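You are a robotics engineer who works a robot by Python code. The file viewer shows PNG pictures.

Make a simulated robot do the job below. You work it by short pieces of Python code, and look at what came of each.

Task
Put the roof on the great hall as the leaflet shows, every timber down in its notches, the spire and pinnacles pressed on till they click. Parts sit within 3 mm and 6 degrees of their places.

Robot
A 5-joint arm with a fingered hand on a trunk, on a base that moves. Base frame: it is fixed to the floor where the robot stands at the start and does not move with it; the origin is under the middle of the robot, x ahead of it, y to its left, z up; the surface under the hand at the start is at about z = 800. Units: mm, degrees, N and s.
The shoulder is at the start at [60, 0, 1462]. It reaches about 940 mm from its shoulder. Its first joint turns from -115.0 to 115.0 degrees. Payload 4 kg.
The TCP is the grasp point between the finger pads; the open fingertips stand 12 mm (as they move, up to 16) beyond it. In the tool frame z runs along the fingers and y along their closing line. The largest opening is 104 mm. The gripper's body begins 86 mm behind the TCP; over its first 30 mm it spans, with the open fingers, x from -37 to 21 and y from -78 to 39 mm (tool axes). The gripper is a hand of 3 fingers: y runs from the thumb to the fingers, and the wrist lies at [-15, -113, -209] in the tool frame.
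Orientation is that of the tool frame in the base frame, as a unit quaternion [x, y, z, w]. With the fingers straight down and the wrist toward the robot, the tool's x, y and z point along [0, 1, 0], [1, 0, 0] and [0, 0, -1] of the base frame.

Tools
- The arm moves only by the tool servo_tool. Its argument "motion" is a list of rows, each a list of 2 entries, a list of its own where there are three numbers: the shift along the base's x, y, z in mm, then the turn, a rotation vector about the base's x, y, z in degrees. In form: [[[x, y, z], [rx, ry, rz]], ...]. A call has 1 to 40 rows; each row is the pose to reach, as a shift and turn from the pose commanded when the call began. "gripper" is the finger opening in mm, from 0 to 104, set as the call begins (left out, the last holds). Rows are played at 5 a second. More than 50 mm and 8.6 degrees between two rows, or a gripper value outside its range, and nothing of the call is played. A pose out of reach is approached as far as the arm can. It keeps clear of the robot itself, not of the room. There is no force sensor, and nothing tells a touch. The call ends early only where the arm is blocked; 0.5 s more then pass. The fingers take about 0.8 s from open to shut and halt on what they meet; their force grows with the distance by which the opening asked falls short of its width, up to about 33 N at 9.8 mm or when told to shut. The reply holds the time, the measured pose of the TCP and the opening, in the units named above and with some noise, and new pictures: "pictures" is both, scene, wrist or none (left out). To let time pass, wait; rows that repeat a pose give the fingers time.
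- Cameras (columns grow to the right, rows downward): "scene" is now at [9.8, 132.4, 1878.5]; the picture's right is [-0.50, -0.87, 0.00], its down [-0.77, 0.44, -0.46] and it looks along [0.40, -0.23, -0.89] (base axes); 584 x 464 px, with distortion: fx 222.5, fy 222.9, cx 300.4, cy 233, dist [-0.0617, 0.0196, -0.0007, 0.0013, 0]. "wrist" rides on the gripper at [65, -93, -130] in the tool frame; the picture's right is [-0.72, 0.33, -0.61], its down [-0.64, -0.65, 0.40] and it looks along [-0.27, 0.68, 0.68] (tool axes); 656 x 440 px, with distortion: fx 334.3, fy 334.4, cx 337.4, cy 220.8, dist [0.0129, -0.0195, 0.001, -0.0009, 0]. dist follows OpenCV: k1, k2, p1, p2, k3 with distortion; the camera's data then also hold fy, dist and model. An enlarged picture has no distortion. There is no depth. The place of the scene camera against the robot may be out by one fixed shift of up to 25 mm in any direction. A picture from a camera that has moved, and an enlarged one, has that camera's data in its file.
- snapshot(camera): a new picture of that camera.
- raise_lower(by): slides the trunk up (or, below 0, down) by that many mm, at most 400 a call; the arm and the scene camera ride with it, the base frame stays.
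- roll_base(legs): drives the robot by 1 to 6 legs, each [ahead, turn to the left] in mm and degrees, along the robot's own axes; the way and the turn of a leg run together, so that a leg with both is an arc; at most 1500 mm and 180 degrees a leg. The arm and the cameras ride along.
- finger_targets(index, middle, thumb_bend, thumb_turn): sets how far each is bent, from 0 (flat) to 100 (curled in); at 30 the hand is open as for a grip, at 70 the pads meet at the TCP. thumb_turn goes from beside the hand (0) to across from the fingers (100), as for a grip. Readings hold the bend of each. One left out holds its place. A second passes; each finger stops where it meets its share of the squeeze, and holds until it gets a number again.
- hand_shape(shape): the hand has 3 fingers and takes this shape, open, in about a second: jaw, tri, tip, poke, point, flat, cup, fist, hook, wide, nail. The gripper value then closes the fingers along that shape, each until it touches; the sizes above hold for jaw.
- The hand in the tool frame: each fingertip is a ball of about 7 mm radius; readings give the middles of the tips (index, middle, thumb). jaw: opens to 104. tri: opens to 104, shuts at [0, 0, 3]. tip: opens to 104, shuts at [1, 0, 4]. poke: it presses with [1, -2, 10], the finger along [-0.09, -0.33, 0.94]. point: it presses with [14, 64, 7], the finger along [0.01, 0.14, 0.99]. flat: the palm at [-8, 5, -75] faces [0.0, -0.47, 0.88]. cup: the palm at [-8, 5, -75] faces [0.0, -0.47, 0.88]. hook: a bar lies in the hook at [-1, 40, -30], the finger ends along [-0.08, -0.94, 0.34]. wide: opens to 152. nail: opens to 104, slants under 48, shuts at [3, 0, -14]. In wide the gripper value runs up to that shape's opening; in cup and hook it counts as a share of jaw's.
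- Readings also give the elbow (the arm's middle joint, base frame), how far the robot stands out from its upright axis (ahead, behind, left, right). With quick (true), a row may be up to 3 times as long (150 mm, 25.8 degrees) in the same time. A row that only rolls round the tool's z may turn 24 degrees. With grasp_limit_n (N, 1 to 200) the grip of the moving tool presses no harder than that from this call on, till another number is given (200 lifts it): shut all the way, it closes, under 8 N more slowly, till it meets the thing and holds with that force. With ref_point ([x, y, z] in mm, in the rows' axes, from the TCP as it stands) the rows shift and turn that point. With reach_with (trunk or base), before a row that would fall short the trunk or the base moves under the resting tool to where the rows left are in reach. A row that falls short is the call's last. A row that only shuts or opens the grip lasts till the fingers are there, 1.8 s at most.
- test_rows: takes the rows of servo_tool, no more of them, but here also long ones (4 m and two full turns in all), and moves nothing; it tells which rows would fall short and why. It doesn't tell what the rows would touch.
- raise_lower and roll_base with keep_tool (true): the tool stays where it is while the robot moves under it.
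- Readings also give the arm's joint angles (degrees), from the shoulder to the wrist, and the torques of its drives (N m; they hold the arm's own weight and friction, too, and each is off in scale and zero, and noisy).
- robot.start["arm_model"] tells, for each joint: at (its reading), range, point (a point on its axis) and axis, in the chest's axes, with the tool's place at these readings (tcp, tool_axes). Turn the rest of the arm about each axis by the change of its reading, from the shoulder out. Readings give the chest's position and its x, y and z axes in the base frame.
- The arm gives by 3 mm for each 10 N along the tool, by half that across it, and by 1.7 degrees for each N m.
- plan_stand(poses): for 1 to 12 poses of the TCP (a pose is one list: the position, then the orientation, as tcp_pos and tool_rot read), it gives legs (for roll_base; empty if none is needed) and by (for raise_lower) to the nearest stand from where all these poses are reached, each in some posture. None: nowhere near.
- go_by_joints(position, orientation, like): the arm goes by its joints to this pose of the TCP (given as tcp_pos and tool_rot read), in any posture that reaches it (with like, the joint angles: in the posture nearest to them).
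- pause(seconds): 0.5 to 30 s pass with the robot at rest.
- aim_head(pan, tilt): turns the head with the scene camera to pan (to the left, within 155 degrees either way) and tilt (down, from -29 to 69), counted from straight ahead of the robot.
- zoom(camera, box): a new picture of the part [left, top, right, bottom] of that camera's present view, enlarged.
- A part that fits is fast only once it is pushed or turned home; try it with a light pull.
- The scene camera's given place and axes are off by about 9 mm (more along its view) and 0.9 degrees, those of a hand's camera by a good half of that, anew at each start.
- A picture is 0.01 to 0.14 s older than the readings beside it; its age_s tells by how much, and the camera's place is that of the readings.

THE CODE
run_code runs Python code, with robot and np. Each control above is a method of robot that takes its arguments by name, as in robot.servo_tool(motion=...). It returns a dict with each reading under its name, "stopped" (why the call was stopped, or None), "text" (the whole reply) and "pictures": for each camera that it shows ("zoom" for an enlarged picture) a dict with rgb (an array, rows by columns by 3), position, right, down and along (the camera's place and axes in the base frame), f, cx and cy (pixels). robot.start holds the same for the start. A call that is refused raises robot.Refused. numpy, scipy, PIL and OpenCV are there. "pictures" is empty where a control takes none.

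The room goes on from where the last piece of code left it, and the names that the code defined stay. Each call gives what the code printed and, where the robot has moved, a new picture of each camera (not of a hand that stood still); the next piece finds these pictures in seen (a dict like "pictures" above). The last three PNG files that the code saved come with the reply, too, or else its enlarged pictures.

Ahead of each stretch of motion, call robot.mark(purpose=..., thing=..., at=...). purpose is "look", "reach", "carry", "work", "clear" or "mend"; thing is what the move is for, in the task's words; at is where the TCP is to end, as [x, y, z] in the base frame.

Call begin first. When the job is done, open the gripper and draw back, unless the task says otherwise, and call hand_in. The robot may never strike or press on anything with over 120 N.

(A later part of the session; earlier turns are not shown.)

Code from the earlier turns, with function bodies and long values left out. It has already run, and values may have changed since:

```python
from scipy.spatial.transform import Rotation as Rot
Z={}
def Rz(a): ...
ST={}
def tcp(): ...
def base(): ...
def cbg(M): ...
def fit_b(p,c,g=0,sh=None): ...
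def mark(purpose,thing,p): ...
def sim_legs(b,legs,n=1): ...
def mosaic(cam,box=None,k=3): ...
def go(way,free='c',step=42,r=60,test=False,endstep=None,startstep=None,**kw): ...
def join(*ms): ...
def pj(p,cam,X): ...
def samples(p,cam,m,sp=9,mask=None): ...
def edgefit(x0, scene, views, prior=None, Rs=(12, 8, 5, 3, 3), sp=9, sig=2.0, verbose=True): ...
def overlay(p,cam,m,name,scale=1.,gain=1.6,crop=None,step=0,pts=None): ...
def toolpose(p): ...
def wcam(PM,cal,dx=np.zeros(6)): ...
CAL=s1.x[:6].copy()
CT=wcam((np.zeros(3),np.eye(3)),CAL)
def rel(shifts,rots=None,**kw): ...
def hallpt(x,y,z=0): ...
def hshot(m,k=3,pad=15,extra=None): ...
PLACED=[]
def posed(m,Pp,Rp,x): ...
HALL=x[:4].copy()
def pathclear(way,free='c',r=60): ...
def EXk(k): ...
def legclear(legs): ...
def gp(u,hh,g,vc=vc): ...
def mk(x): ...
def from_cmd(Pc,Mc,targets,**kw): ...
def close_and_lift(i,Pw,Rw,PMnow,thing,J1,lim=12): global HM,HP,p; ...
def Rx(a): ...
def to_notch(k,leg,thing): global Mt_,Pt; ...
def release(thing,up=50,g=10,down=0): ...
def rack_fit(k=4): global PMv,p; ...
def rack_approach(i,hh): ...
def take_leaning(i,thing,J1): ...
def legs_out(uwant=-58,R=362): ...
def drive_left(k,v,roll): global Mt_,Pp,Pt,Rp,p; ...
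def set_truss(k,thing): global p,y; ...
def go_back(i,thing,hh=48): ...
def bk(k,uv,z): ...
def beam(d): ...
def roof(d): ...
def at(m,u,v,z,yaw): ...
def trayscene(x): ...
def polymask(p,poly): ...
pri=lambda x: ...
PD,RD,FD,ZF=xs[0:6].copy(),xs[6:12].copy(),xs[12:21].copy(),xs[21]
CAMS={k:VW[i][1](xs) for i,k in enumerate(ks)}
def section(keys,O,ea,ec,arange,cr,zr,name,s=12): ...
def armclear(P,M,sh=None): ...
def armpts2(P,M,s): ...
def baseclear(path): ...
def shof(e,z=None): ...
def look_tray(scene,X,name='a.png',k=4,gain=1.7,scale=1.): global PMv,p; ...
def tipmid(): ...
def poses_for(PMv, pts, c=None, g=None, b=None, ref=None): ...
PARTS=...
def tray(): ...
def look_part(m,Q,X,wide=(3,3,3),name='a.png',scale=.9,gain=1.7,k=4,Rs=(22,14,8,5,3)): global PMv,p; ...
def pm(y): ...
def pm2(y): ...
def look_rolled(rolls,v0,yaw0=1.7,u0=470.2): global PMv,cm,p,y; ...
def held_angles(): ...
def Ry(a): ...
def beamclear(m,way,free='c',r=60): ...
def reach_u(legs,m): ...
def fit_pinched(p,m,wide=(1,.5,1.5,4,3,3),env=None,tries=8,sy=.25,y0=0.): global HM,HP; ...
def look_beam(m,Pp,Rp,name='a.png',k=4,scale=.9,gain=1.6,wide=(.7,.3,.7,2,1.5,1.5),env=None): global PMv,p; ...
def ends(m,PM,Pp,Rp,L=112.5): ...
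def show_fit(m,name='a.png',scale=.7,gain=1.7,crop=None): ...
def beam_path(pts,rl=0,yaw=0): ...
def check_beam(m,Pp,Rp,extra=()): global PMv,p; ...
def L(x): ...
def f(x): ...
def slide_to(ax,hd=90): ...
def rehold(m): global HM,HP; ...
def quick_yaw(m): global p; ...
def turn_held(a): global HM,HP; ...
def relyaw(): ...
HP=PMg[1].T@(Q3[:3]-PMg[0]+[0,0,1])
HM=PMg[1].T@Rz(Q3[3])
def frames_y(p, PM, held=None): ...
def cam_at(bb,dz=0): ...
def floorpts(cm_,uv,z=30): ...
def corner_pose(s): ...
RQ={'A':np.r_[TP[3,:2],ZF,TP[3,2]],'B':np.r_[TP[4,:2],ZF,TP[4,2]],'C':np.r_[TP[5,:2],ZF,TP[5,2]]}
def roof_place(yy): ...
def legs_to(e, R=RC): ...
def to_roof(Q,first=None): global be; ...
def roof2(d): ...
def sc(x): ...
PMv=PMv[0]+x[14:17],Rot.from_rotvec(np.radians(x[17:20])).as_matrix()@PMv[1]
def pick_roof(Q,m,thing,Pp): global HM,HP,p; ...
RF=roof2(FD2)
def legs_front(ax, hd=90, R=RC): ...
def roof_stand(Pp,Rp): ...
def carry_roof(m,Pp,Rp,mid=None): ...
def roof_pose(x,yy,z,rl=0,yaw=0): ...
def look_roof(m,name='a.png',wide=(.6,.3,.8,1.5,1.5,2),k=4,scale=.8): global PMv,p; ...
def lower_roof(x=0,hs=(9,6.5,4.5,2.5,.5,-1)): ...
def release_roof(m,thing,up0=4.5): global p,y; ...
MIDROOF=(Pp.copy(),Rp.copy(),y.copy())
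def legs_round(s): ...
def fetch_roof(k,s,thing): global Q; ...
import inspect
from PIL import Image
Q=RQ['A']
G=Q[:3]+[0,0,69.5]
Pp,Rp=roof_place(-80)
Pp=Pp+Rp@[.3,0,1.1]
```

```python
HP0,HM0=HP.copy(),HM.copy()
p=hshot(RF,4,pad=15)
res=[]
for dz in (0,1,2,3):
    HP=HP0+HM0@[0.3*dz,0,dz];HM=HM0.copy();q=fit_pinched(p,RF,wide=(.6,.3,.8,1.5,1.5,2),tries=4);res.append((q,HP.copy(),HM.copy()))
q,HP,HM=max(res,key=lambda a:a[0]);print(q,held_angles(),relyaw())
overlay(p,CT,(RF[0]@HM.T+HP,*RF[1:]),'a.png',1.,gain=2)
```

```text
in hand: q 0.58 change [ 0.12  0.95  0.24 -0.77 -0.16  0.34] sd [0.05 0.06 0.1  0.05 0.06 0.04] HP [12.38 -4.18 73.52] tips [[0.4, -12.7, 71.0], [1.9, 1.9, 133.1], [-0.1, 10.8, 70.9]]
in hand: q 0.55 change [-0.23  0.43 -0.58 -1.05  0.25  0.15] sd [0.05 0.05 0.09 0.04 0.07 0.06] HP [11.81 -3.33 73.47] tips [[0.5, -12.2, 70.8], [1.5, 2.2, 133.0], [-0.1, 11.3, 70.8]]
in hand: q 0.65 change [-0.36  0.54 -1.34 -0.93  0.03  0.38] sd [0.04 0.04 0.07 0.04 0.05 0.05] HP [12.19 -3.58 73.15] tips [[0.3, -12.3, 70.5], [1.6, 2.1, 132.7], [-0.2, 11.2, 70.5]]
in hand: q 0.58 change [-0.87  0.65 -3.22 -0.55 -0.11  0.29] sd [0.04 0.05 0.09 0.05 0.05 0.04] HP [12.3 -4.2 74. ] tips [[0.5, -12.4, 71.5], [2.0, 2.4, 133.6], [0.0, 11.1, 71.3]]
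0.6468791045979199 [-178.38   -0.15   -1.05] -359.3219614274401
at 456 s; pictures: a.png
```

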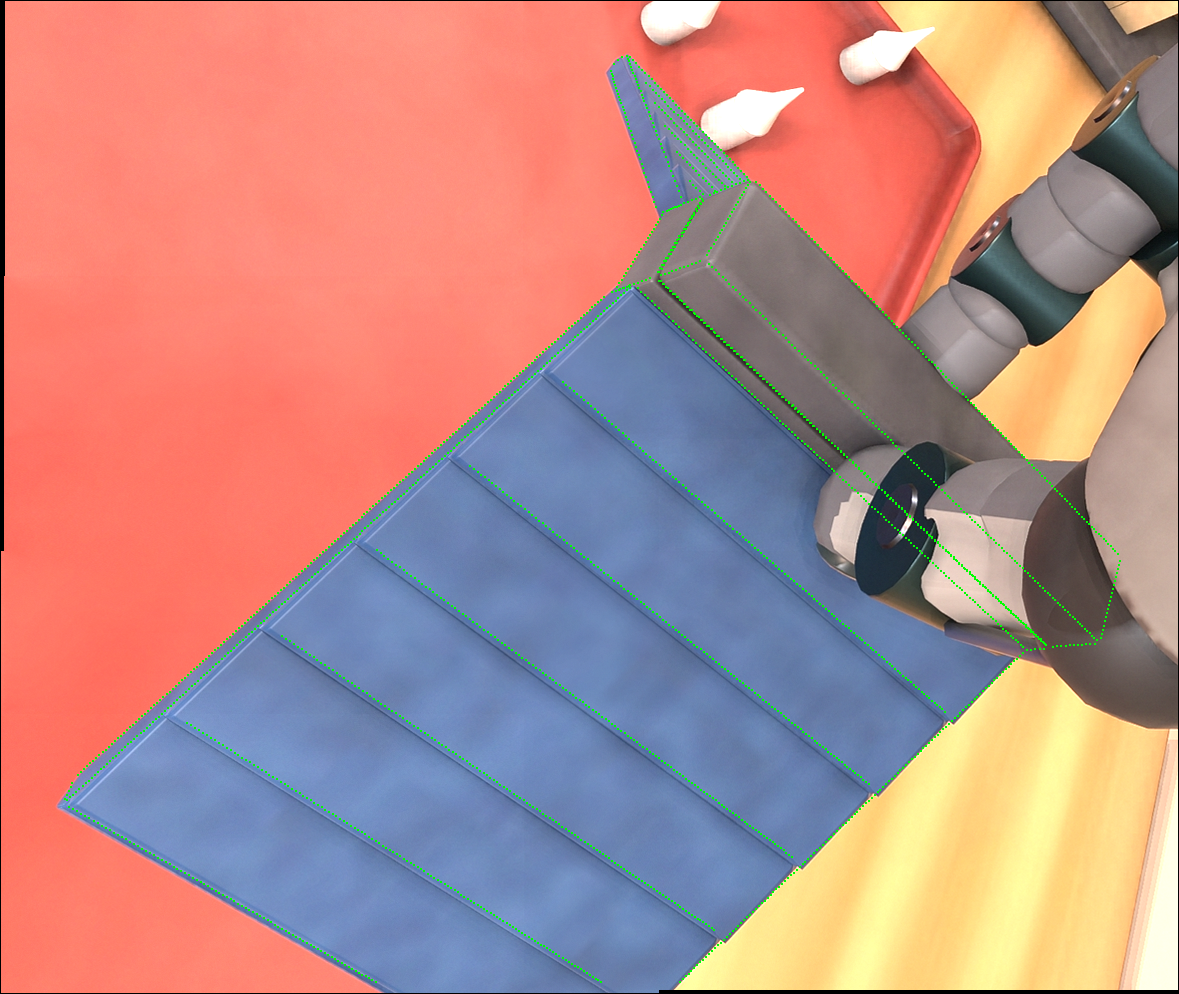

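```python
print(roof_stand(Pp,Rp)[2:])
r=carry_roof(RF,Pp,Rp)
```

```text
(array([-56.  , 247.85]), 90, 635.3904408701478, np.float64(105.72320036023774))
[672.71 107.88 959.87] [-3.23 -9.91  1.36] [-56.   247.85] 90 635.3904408701478 105.72320036023774
[ 641.02 -317.76 1048.  ] [397  86]
t 457.6 tcp [ 639.21 -316.8  1048.8 ] cbg [86.1  -9.88  1.46] misfit -0.07 gap 11.6 base [  497.59 -1034.24   179.3 ] sh [  435.62 -1032.35  1210.41] J [105.6, 52.4, 0.0, 65.5, 0.0, 22.5, -15.7]
[[192.6, 0.7], [312.1, -51.374], [306.85, -39.697], [865.426, 1.114]] [-55.98 247.85  90.04] [35. 35. 35. 35. 35. 35. 35. 35. 35. 35. 35. 35. 34. 34. 33. 33. 32. 30. 30. 33. 37. 39. 41. 43. 41. 39. 38. 37. 36. 35. 35. 35. 35.] [122  87] 761.9754211116424
t 467.8 tcp [ 652.32  113.04 1048.9 ] cbg [-3.33 -9.88  1.4 ] misfit 0.04 gap 11.0 base [-63.12 253.04  89.8 ] sh [ -64.2   310.72 1210.79] J [105.6, 52.5, 0.0, 65.4, 0.0, 22.5, -15.6]
at 468 s; pictures: scene, wrist
```

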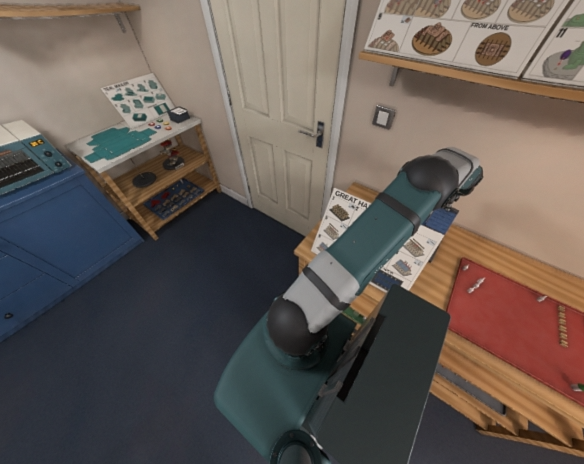

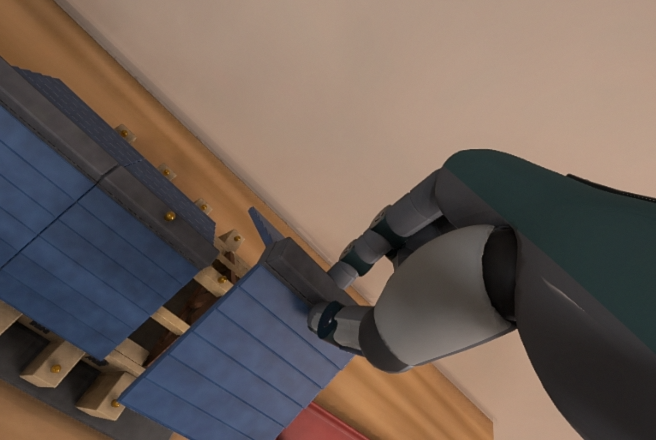

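```python
o=look_roof(RF,k=3,scale=.8);print(held_angles(),relyaw())
Pt,Mt_,a=roof_pose(-1.8,0,24);print(Pt,cbg(Mt_),a)
```

```text
in hand: q 0.78 change [ 0.18  0.24 -0.56  2.13 -0.4   1.59] sd [0.05 0.06 0.09 0.05 0.08 0.05] HP [12.89 -5.37 73.51] tips [[1.1, -12.1, 71.0], [2.0, 5.3, 133.1], [-0.2, 11.7, 72.3]]
fit: [(1177, 1181, 0.45)]
tool corr [-0.27  0.56 -0.76 -0.   -0.11 -0.04] sd [0.1  0.12 0.1  0.05 0.03 0.03]
cap - place [4.97, 20.35, 87.13] sockets [4.96, 20.97, 87.3] [4.97, 19.72, 86.96] turn [ 2.09 -0.38  1.5 ]
[88.92 -0.46  2.09] 2.250730718208205
[671.6  105.64 984.47] [-4.87 -9.22  3.46] -1.0426761226601575
at 468 s; pictures: a.png
```

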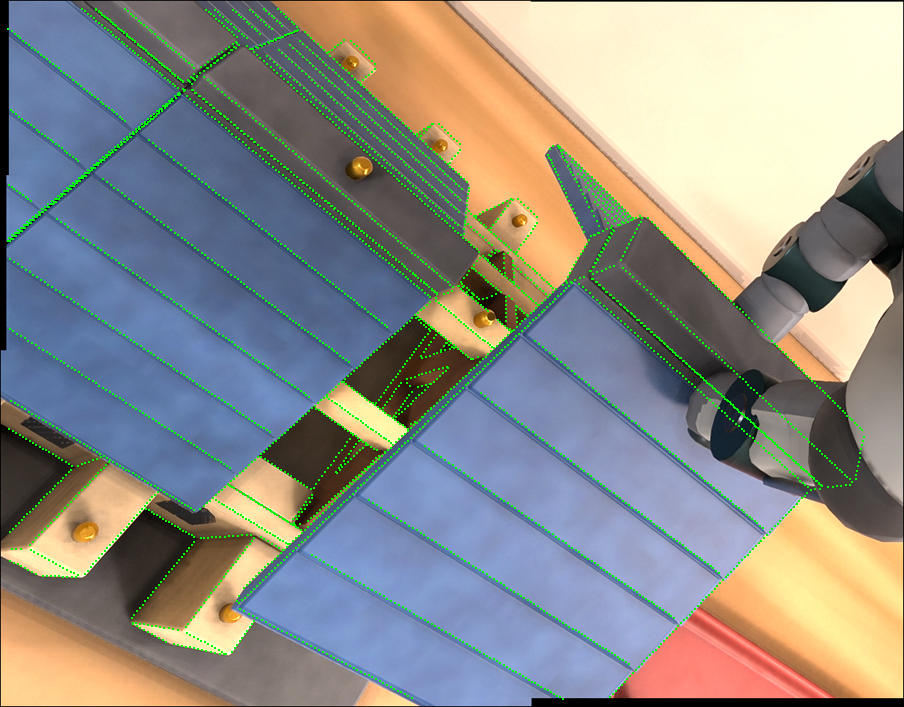

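```python
Pt,Mt_,a=roof_pose(-2.2,0,24)
way=[[*(Pt+[0,0,35]),*cbg(Mt_)],[*Pt,*cbg(Mt_)]];print(pathclear(way,r=25))
r=go(way,r=25,step=32,endstep=8)
if r is not None: o=look_roof(RF)
```

```text
[ 72 175]
t 469.0 tcp [670.31 106.92 984.8 ] cbg [-4.74 -9.36  3.41] misfit -0.18 gap 11.1 base [-63.19 252.91  89.8 ] sh [ -64.35  310.38 1210.8 ] J [105.8, 61.3, 0.0, 60.5, 0.0, 16.7, -14.1]
in hand: q 0.79 change [-0.03  0.28  0.1  -0.12  0.25  0.65] sd [0.04 0.04 0.06 0.03 0.05 0.04] HP [12.54 -5.26 73.47] tips [[1.0, -12.2, 70.9], [1.8, 5.1, 133.1], [0.0, 11.6, 72.2]]
fit: [(1476, 1519, 0.48)]
tool corr [ 1.21  0.21 -0.71 -0.04 -0.04  0.02] sd [0.04 0.03 0.05 0.03 0.02 0.02]
cap - place [-1.11, -0.26, 22.87] sockets [-1.11, 0.08, 23.15] [-1.1, -0.6, 22.59] turn [-0.11 -0.68  0.81]
at 469 s; pictures: scene, wrist, a.png
```

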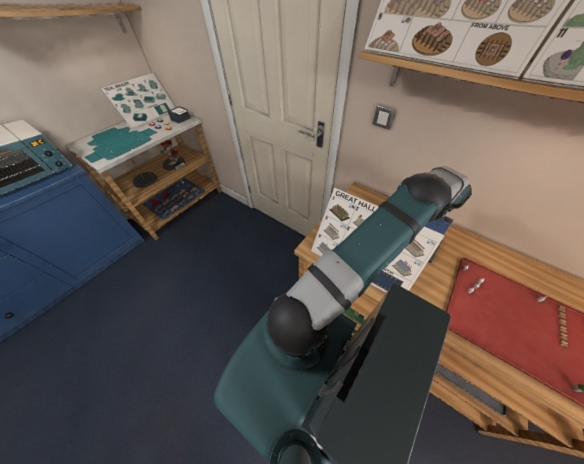

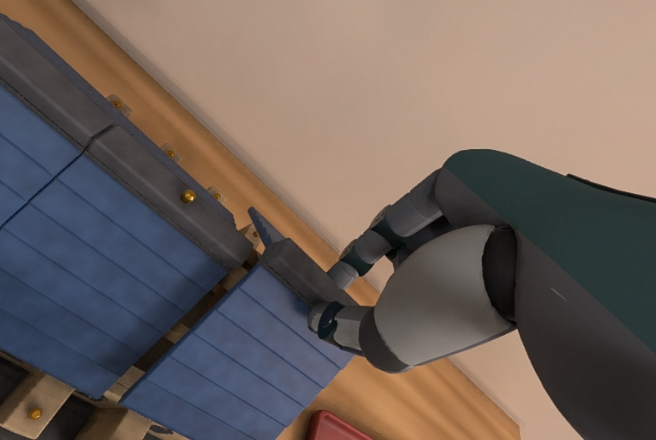

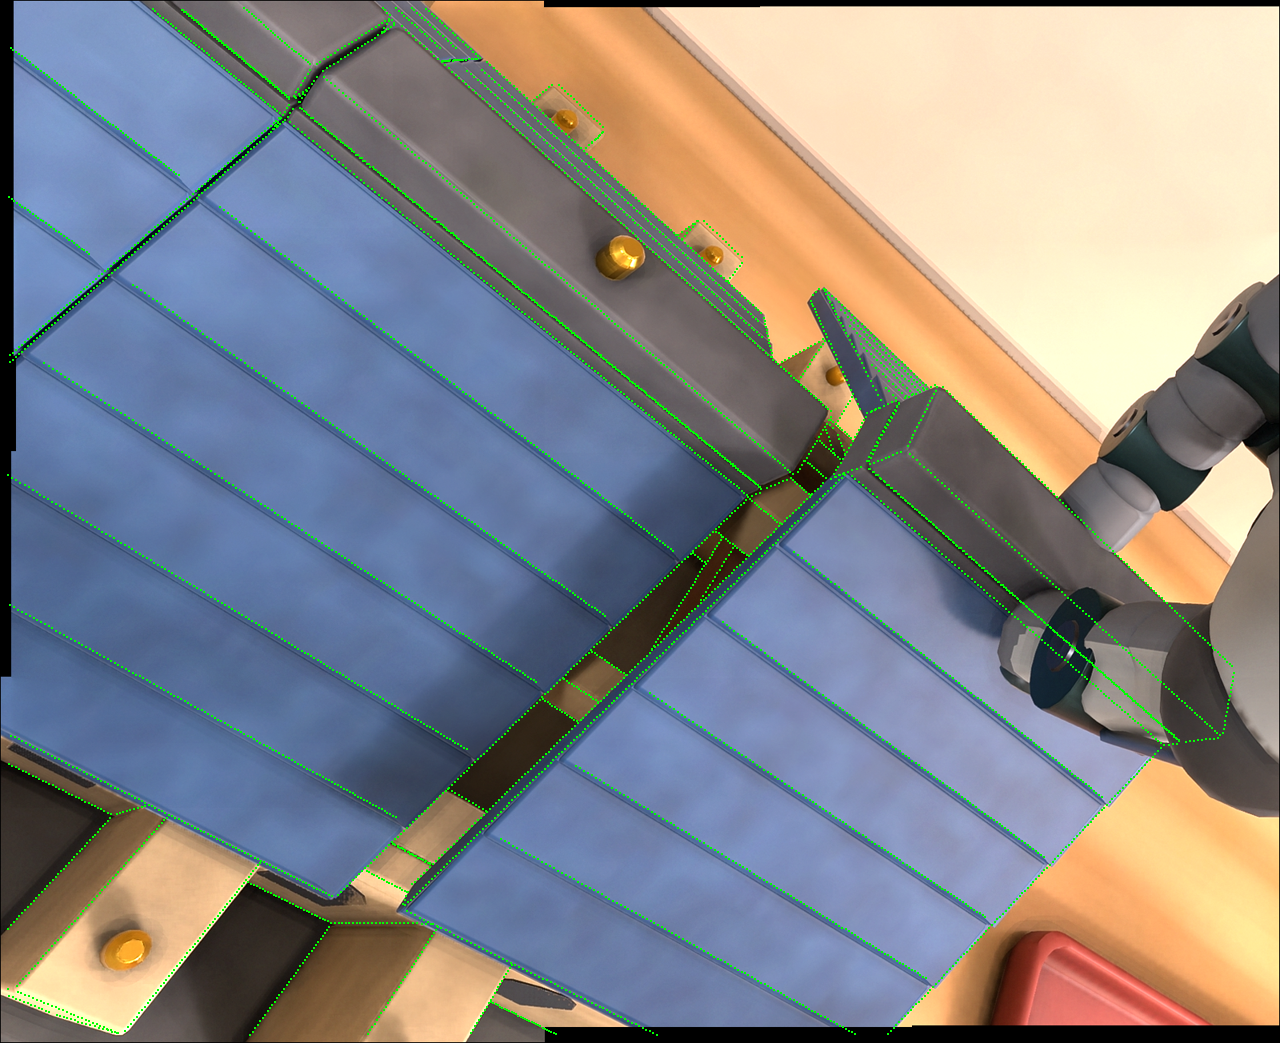

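```python
Z['w13']=p;CAMS['w13']=wcam(PMv,CAL);print(ST['joint torques'])
lower_roof(x=-.9,hs=(18,13,9,6.5,4.5,2.5,.5,-1))
o=look_roof(RF)
```

```text
[1.31, -19.36, 0.02, -7.74, 0.0, -0.63, -0.22]
pitch -1.50
t 470.9 tcp [671.69 106.06 961.9 ] cbg [-5.57 -8.49  3.65] misfit 0.23 gap 11.1 base [-63.21 253.01  89.8 ] sh [ -64.35  310.38 1210.9 ] J [105.9, 63.5, 0.0, 60.2, 0.0, 14.9, -12.9]
[1.31, -19.39, -0.14, -6.92, -0.03, -0.51, -0.17]
in hand: q 0.66 change [ 0.14  0.06 -0.22  0.2   1.83 -0.69] sd [0.05 0.07 0.1  0.06 0.06 0.04] HP [10.45 -5.24 73.99] tips [[0.5, -12.5, 71.4], [-0.4, 5.5, 133.2], [1.4, 12.3, 72.4]]
fit: [(1175, 1218, 0.86)]
tool corr [ 0.89  1.   -1.48 -0.29  0.61 -0.23] sd [0.06 0.03 0.07 0.03 0.03 0.03]
cap - place [-0.41, -1.23, -1.04] sockets [-0.42, -1.64, -1.36] [-0.41, -0.82, -0.73] turn [ 0.52  0.75 -0.98]
at 471 s; pictures: scene, wrist, a.png
```

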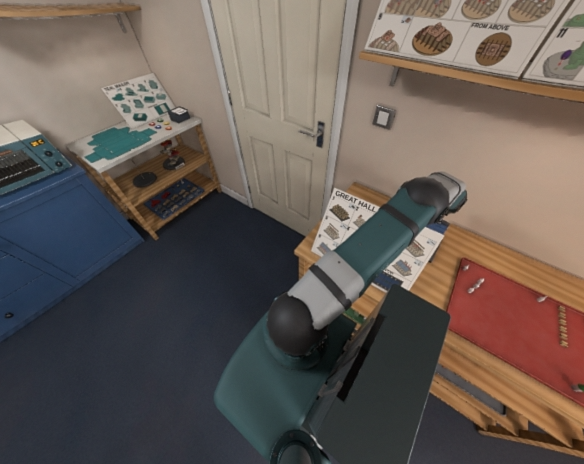

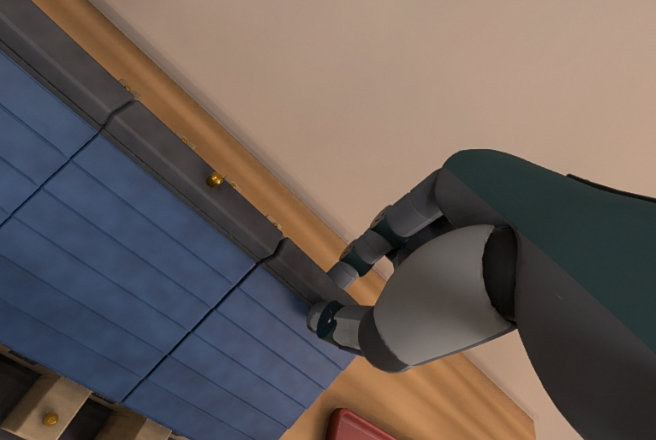

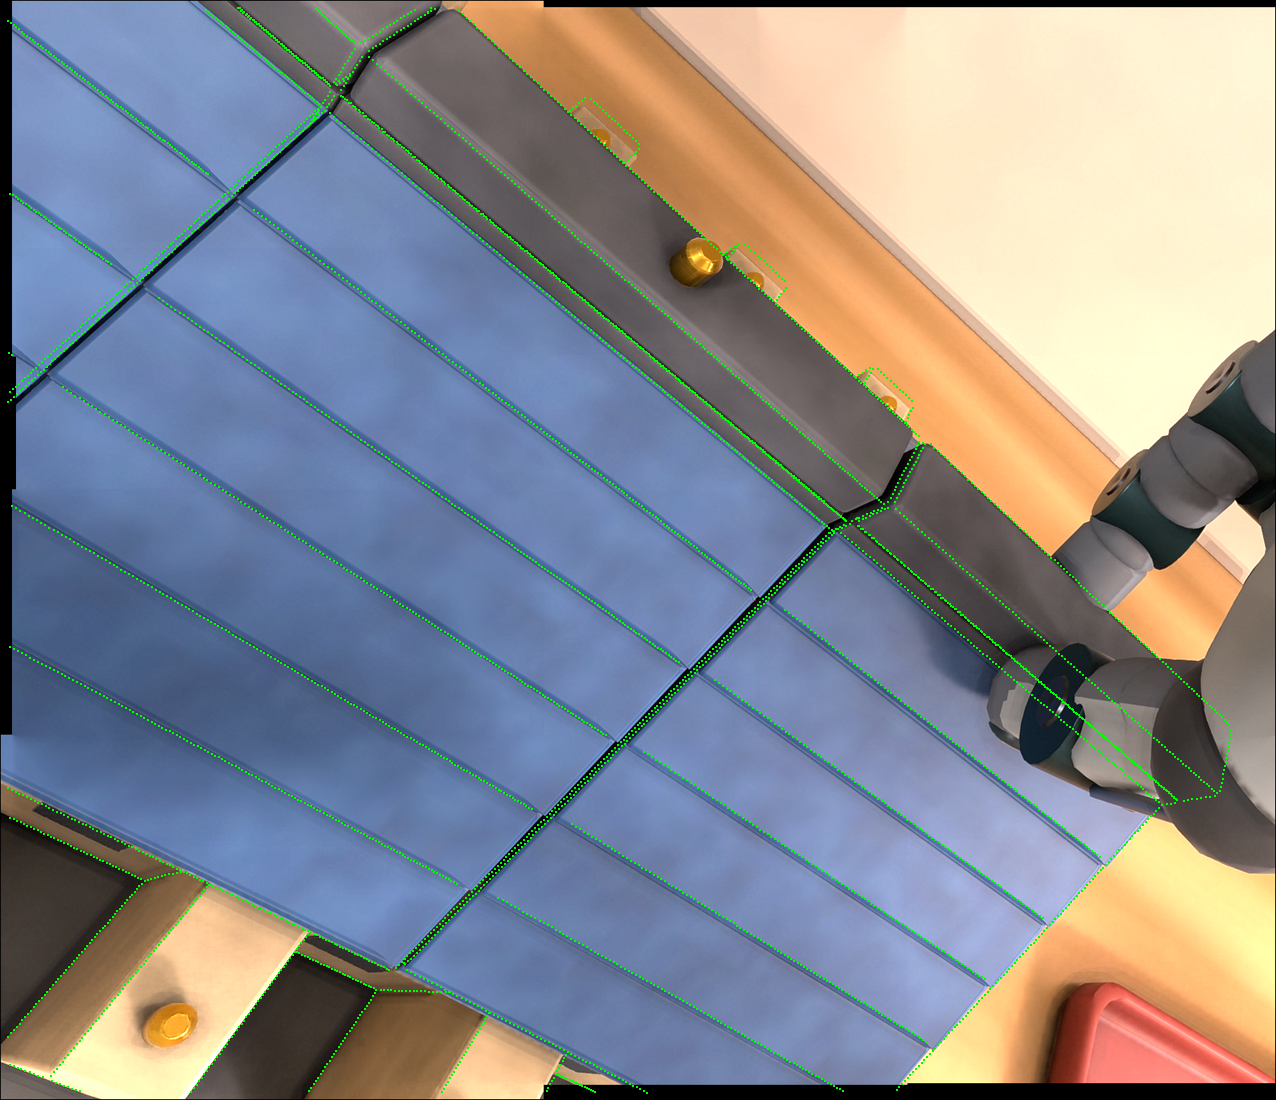

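```python
mark('work','end roof piece',tcp()[0]-[0,0,3])
r=rel([[0,0,-1.5],[0,0,-3]]);print(ST['joint torques'])
z=robot.zoom(camera='wrist',box=[170,210,330,320])['pictures']['zoom']
im=Image.fromarray(np.clip(z['rgb'].astype(float)*2.4,0,255).astype(np.uint8));im=im.resize((im.width*2,im.height*2),Image.LANCZOS);im.save('a.png')
```

```text
t 471.7 tcp [671.27 107.92 960.4 ] cbg [-5.56 -8.46  3.81] misfit 0.06 gap 11.0 base [-63.21 253.01  89.8 ] sh [ -66.2   309.56 1210.99] J [105.8, 63.7, 0.0, 60.0, 0.0, 14.7, -12.9]
[1.2, -16.46, -0.14, -5.72, -0.04, -0.25, -0.17]
at 472 s; pictures: scene, wrist, a.png
```

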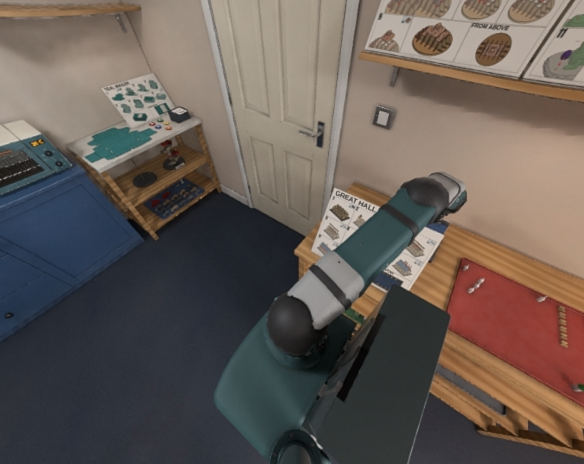

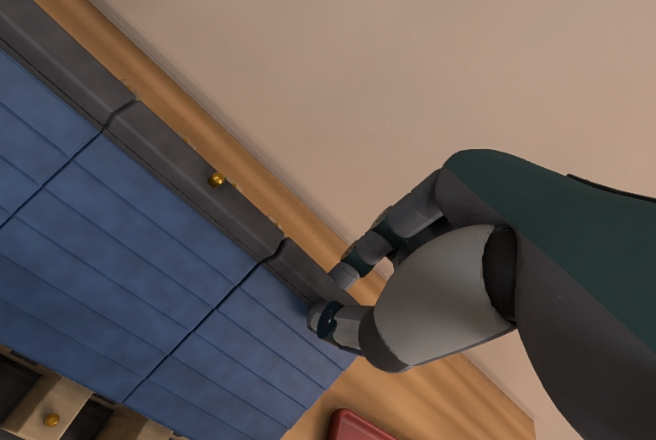

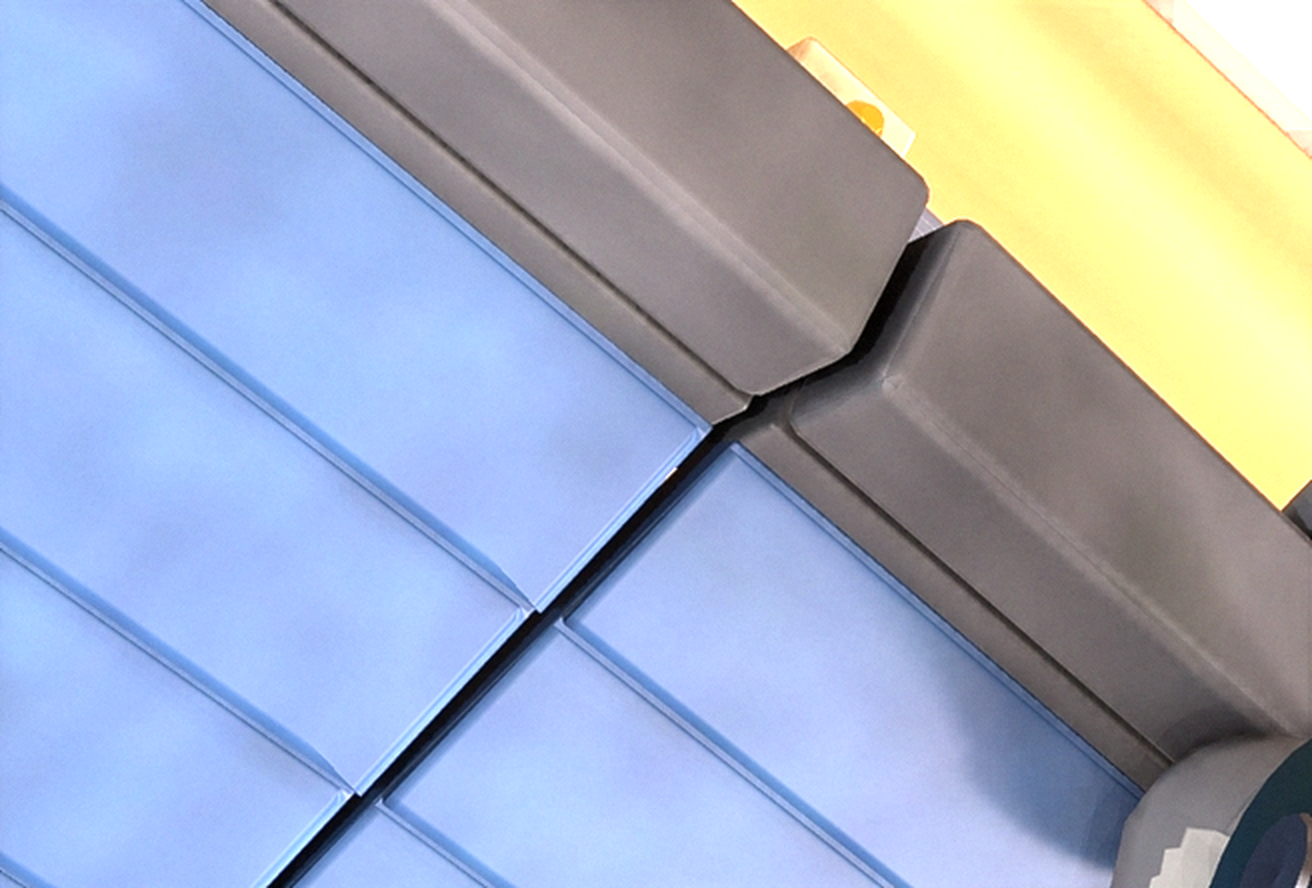

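```python
y=release_roof(RF,'end roof piece',up0=2.8)
```

```text
t 472.0 tcp [671.22 108.11 960.9 ] cbg [-5.57 -8.49  3.65] misfit -0.05 gap 11.0 base [-63.21 253.01  89.8 ] sh [ -65.86  309.45 1210.9 ] J [105.8, 63.6, 0.0, 60.1, 0.0, 14.9, -12.9]
t 474.3 tcp [ 670.4   106.22 1006.4 ] cbg [-5.73 -8.57  3.59] misfit -0.19 gap 18.9 base [-63.21 253.01  89.8 ] sh [ -65.66  309.5  1210.9 ] J [105.8, 59.3, 0.0, 60.5, 0.0, 18.8, -12.9]
fit: [(1410, 1450, 0.53)]
fit: [(1207, 1217, 0.5)]
tool corr [ 1.24  0.9  -1.06  0.15  0.05  0.17] | part - place: shift [-0.2  -0.22  0.13] turn [-0.32 -0.32 -0.78] sd [0.08 0.03 0.06 0.02 0.07 0.04]
cap [-0.53  0.1   0.13]
at 474 s; pictures: scene, wrist, a.png
```

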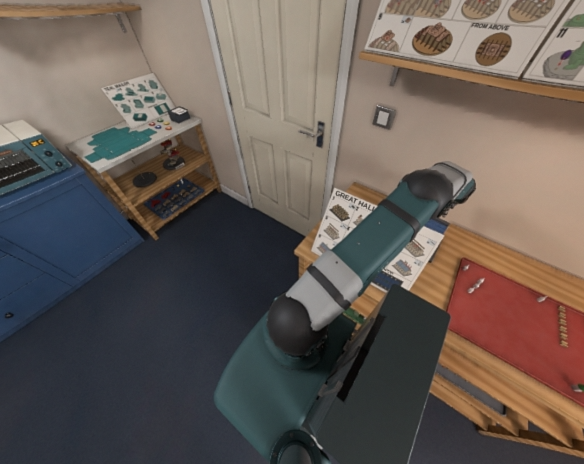

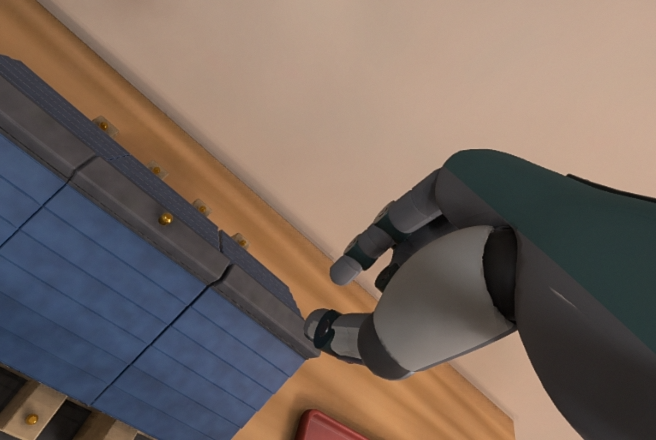

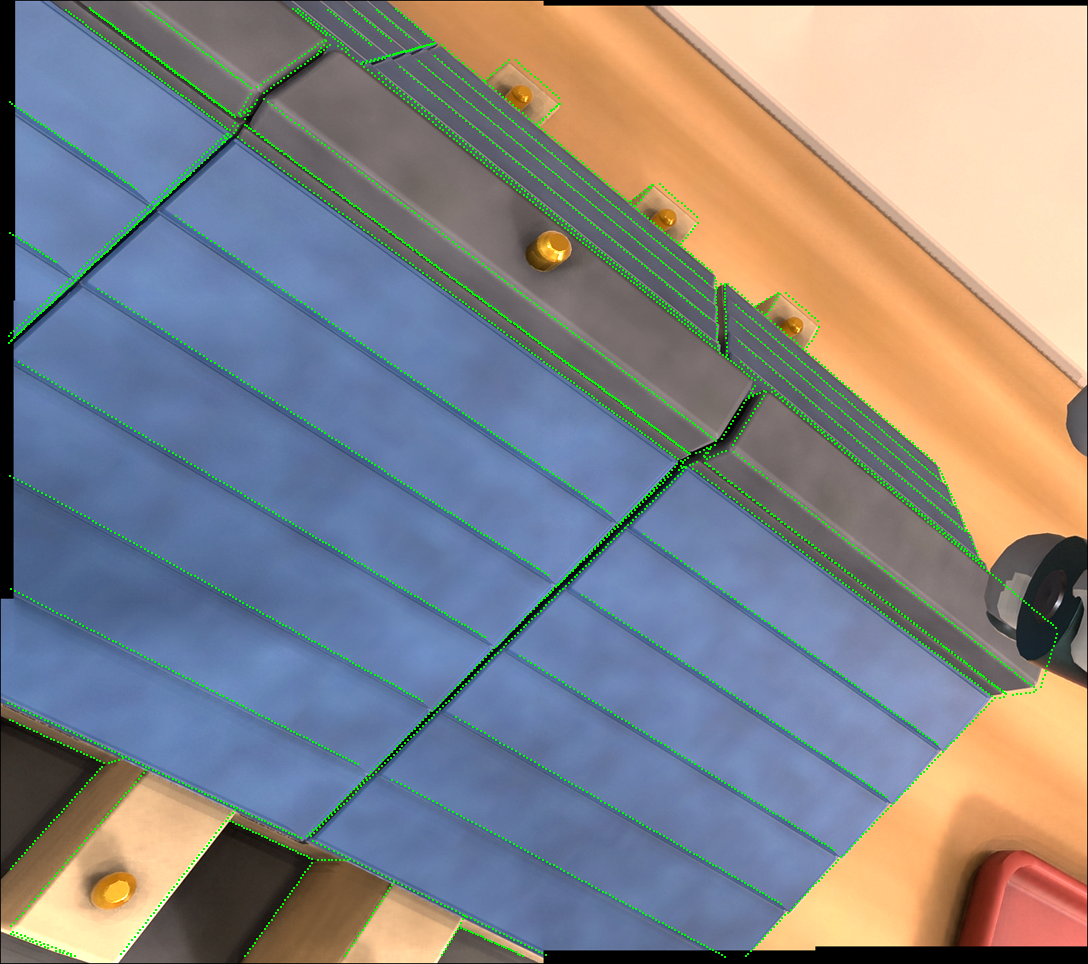

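```python
PLACED.append(posed(RF,Pp,Rp,y));RIGHTROOF=(Pp.copy(),Rp.copy(),y.copy());Z['w14']=p;CAMS['w14']=wcam(PMv,CAL)
def rev(prof,P,R,cpos,n=20,rings=None):
    # body of revolution with the outline seen from cpos; prof = [(z,r),...]
    c=(np.array(cpos)-P)@R;rho=np.hypot(c[0],c[1]);f0=np.arctan2(c[1],c[0]);a=f0+np.arange(n)*2*np.pi/n;V=[];E=[];F=[];K=len(prof)
    for z,r in prof: V+=[[r*.975*np.cos(t),r*.975*np.sin(t),z] for t in a]
    F+=[list(range(n)),list(range((K-1)*n,K*n))]
    for k in range(K-1): F+=[[k*n+i,k*n+(i+1)%n,(k+1)*n+(i+1)%n,(k+1)*n+i] for i in range(n)]
    for k in (rings if rings is not None else range(K)):
        z,r=prof[k];b=len(V);V+=[[r*1.008*np.cos(t),r*1.008*np.sin(t),z] for t in a];E+=[(b+i,b+(i+1)%n) for i in range(n)]
    for (z0,r0),(z1,r1) in zip(prof[:-1],prof[1:]):
        h=z1-z0
        cs=np.clip((r0+(c[2]-z0)*(r1-r0)/h)/rho,-1,1) if abs(h)>1e-6 else 1
        for s in(1,-1):
            t=f0+s*np.arccos(cs);b=len(V);V+=[[r0*np.cos(t),r0*np.sin(t),z0],[r1*np.cos(t),r1*np.sin(t),z1]]
            if abs(cs)<1 and abs(h)>1.2: E.append((b,b+1))
    return np.array(V)@R.T+P,E,F
PINS={'a':(471.4,-528.0),'b':(379.2,-533.7),'c':(349.1,-526.8),'d':(651.3,-366.2),'e':(626.2,-83.4),'f':(597.4,-150.4),'g':(561.9,-138.9),'h':(528.2,-123.2)};SPQ=np.array([367.9,-458.0])
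from PIL import ImageDraw
tiles=[]
for k in CAMS:
    p_=Z[k];u=pj(p_,CAMS[k],np.array([[*SPQ,ZF+32]]))[0];d=(np.r_[SPQ,ZF+32]-CAMS[k][0])@CAMS[k][1][2];H,W=p_['rgb'].shape[:2]
    if d>0 and 0<u[0]<W and 0<u[1]<H:
        s=int(45*p_['f']/d);print(k,u,d,s,CAMS[k][0]);im=Image.fromarray(np.clip(p_['rgb']*1.6,0,255).astype(np.uint8)).crop((int(u[0]-s),int(u[1]-s),int(u[0]+s),int(u[1]+s))).resize((600,600),Image.BICUBIC);tiles.append(im)
im=Image.new('RGB',(600*min(3,len(tiles)),600*((len(tiles)+2)//3)))
for i,t in enumerate(tiles): im.paste(t,(600*(i%3),600*(i//3)))
im.save('a.png')
print([ (k,Z[k]['rgb'].shape) for k in('leaf','lf2')])
Image.fromarray(np.clip(Z['lf2']['rgb']*1.2,0,255).astype(np.uint8)).save('b.png')
```

```text
w1 [ 920.95 1184.76] 386.5609427104646 154 [  49.75 -526.47 1097.21]
w6 [878.83 279.51] 737.1820351137873 80 [ 391.4   268.56 1272.77]
w9 [1248.84  421.98] 727.7584630161105 82 [ 325.14  158.73 1249.21]
[('leaf', (462, 584, 3)), ('lf2', (462, 584, 3))]
at 474 s; pictures: a.png, b.png
```

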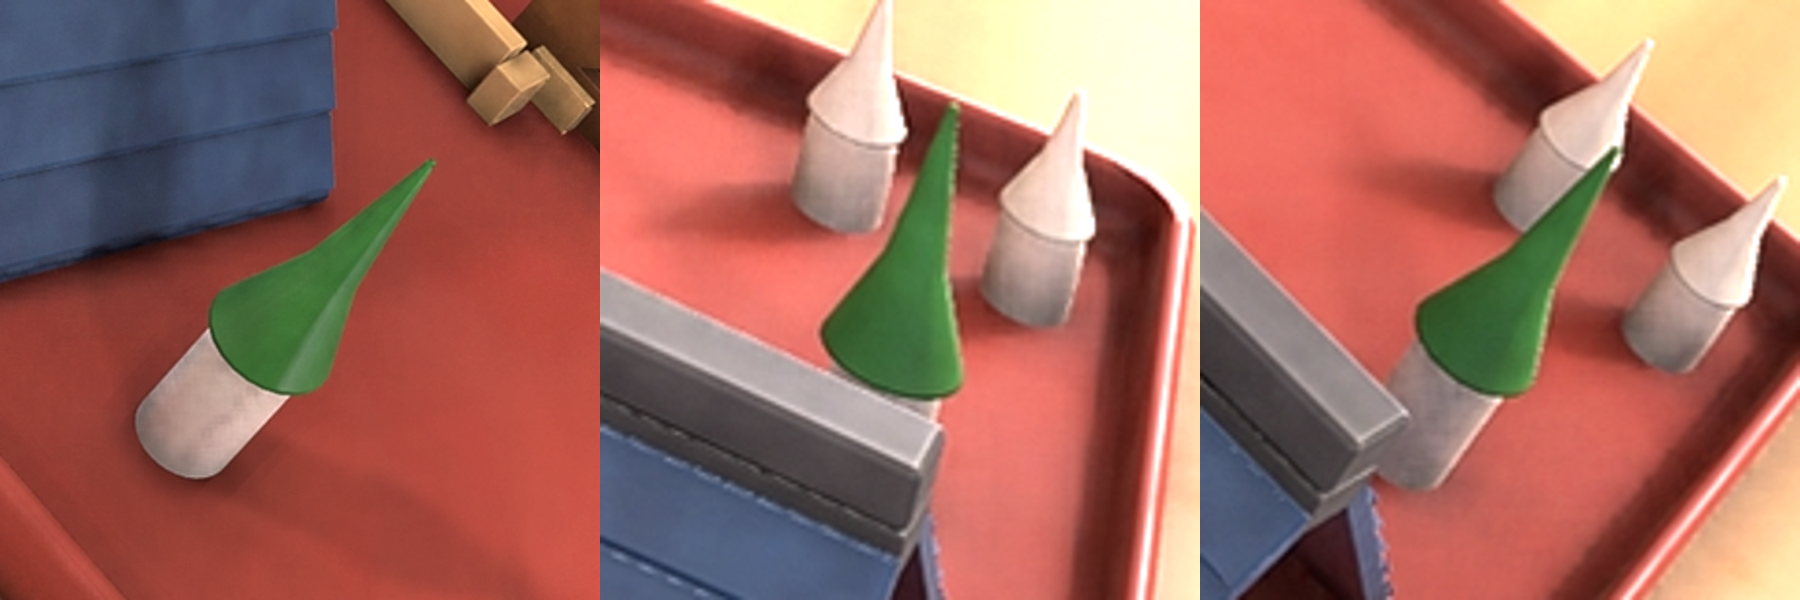

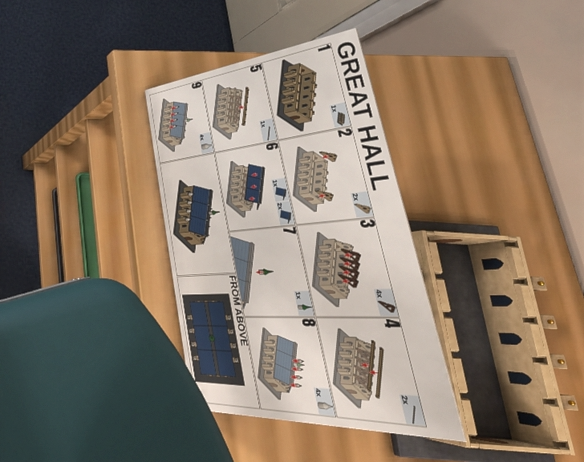

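```python
def prof_(s): r1,h1,r2,h2,r3,h3=s[:6];return [(0,r1),(h1,r1),(h1,r2),(h1+.4,r2),(h2,r3),(h3,.65)]
def fin(s,P,R,cpos): return rev(prof_(s),np.array(P,float),R,cpos,rings=(0,2))
I3=np.eye(3)
# pinnacle from w12
ks='efgh';s0=[6.6,15,7.4,26,2.7,37]
p_=Z['w12'];c_=CAMS['w12']
x0=np.r_[s0,np.ravel([PINS[k] for k in ks])]
sc=lambda x:join(*[fin(x[:6],[*x[6+2*i:8+2*i],ZF],I3,c_[0]) for i in range(4)])
x,sd=edgefit(x0,sc,[(p_,lambda x:c_)],prior=lambda x:(x-x0)/5,Rs=(25,16,10,6,4,3),sp=5);print(x.round(2),sd.round(2));overlay(p_,c_,sc(x),'a.png',1.3,gain=1.3);PINS_=x[:6].copy();x12=x
# spire
Z['w10'].pop('mask',None);c10=wcam(toolpose(Z['w10']),CAL)
V_=[('w1',CAMS['w1']),('w9',CAMS['w9']),('w10',c10)]
x0=np.r_[7.8,24,10.8,42,4.2,65.4,np.tile(SPQ,3)]
sc=lambda x:[fin(x[:6],[*x[6+2*i:8+2*i],ZF],I3,c[0]) for i,(k,c) in enumerate(V_)]
x,sd=edgefit(x0,sc,[(Z[k],(lambda c:lambda x:c)(c)) for k,c in V_],prior=lambda x:(x-x0)/4,Rs=(16,10,6,4,3),sp=5);print(x.round(2),sd.round(2));SPS=x[:6].copy()
overlay(Z['w1'],CAMS['w1'],sc(x)[0],'b.png',3,gain=1.6,crop=(780,1030,1080,1330));overlay(Z['w10'],c10,sc(x)[2],'c.png',3,gain=1.6,crop=(240,800,540,1100))
```

```text
fit: [(334, 334, 0.44)]
[   6.82   16.07    7.14   25.37    2.98   36.96  622.32  -90.11  594.36 -154.64  560.17 -143.64  526.82 -128.59] [0.04 0.13 0.07 0.53 0.18 0.5  0.12 0.23 0.08 0.17 0.07 0.17 0.05 0.18]
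fit: [(79, 79, 0.11), (27, 28, 0.33), (114, 114, 0.23)]
[   8.     23.85   10.42   39.68    4.47   65.2   367.31 -458.25  367.96 -456.01  367.05 -459.48] [0.08 0.35 0.03 1.32 0.25 0.72 0.35 0.1  0.25 1.79 0.03 0.1 ]
at 474 s; pictures: a.png, b.png, c.png
```

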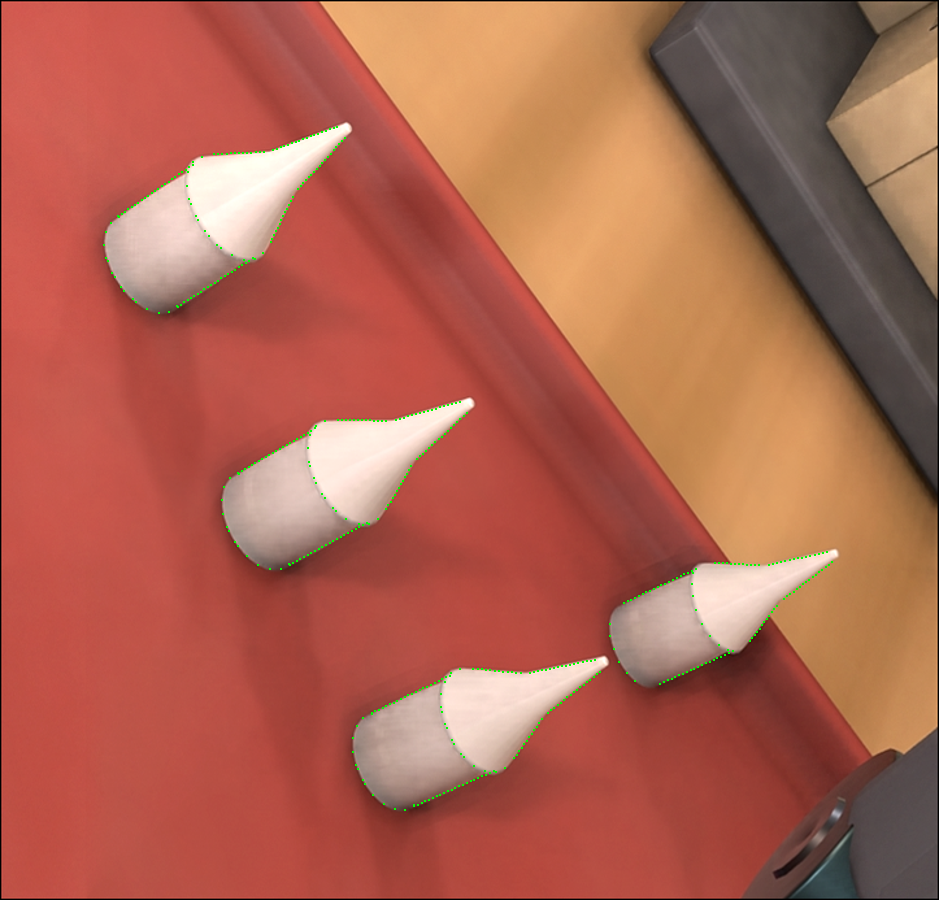

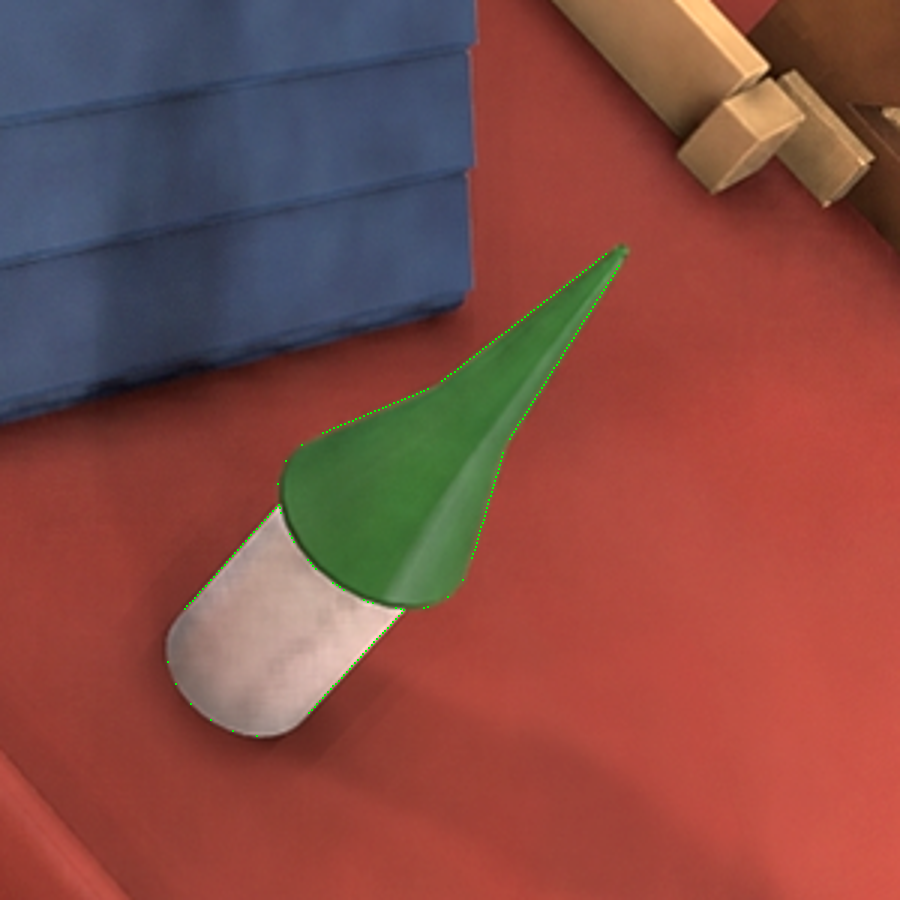

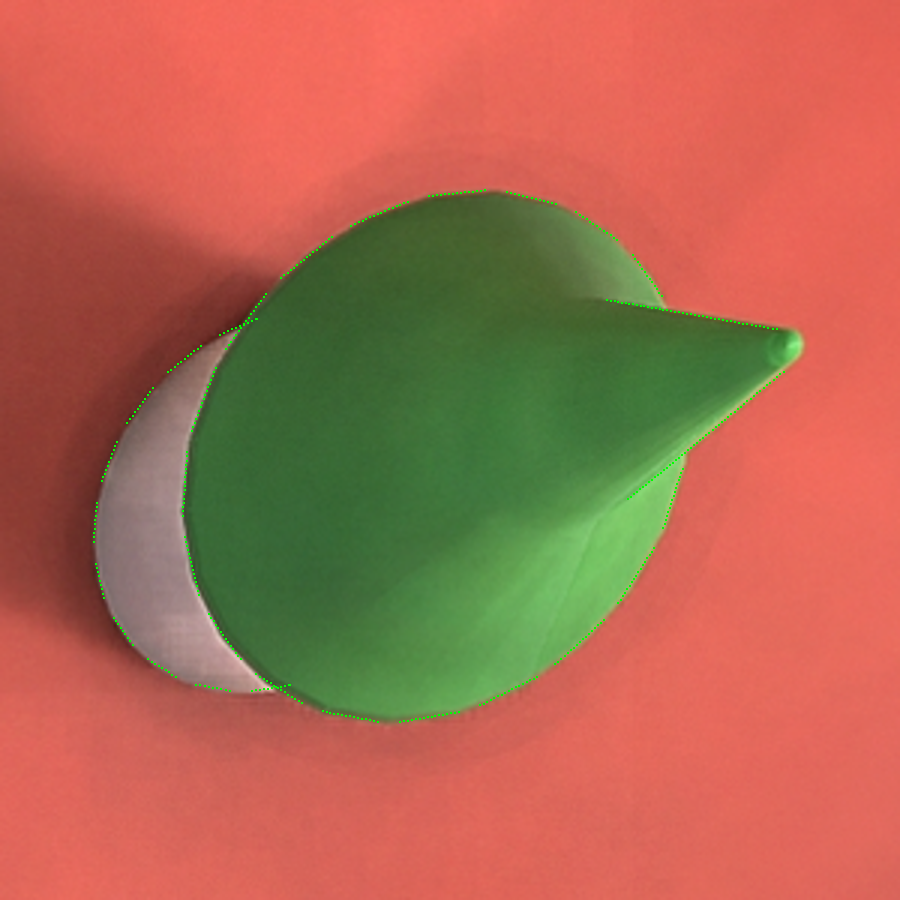

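```python
PNS=np.array([7.0,16.3,7.3,26,3.0,37.8]);SPS=np.array([8,24,10.4,40,4.45,65.6])
Pm_,Rm_,ym_=MIDROOF;print(Pm_,ym_)
ST0=Pm_+Rm_@(ym_[:3]+Rot.from_rotvec(np.radians(ym_[3:])).as_matrix()@[0,0,74.9]);print(ST0,(ST0-HALL[:3])@Rz(HALL[3]))
def crop_at(k,X,mm=8,size=450,mesh=None):
    p_=Z[k] if isinstance(k,str) else k[0];c=CAMS[k] if isinstance(k,str) else k[1];u=pj(p_,c,np.array([X]))[0];d=(X-c[0])@c[1][2];s=int(mm*p_['f']/d);x0,y0=int(u[0]-s),int(u[1]-s)
    im=Image.fromarray(np.clip(p_['rgb']*1.7,0,255).astype(np.uint8)).crop((x0,y0,x0+2*s,y0+2*s)).resize((size,size),Image.BICUBIC)
    if mesh is not None:
        dr=ImageDraw.Draw(im);sc=size/(2*s)
        for a in samples(p_,c,mesh,2)[2]: x,y=(a[0]-x0+.5)*sc-.5,(a[1]-y0+.5)*sc-.5;dr.rectangle([x-.5,y-.5,x+.5,y+.5],fill=(0,255,0))
    return im
def sheet(ts,name='a.png',n=4):
    s=ts[0].width;im=Image.new('RGB',(s*min(n,len(ts)),s*((len(ts)+n-1)//n)))
    for i,t in enumerate(ts): im.paste(t,(s*(i%n),s*(i//n)))
    im.save(name)
Z['w14b']=mosaic('wrist',[0,100,260,440],6);CAMS['w14b']=CAMS['w14']
sheet([crop_at(k,X) for k in('w13','w14b') for X in(ST0+[0,0,3],hallpt(-81.8,22.5,-9),hallpt(81.8,67.5,-9),hallpt(81.8,22.5,-9))])
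```

```text
[674.42 187.02 884.56] [ 0.75 -0.36  1.3  -0.27 -0.13  0.17]
[674.45 187.59 960.76] [-0.19  0.81 76.95]
at 474 s; pictures: a.png
```

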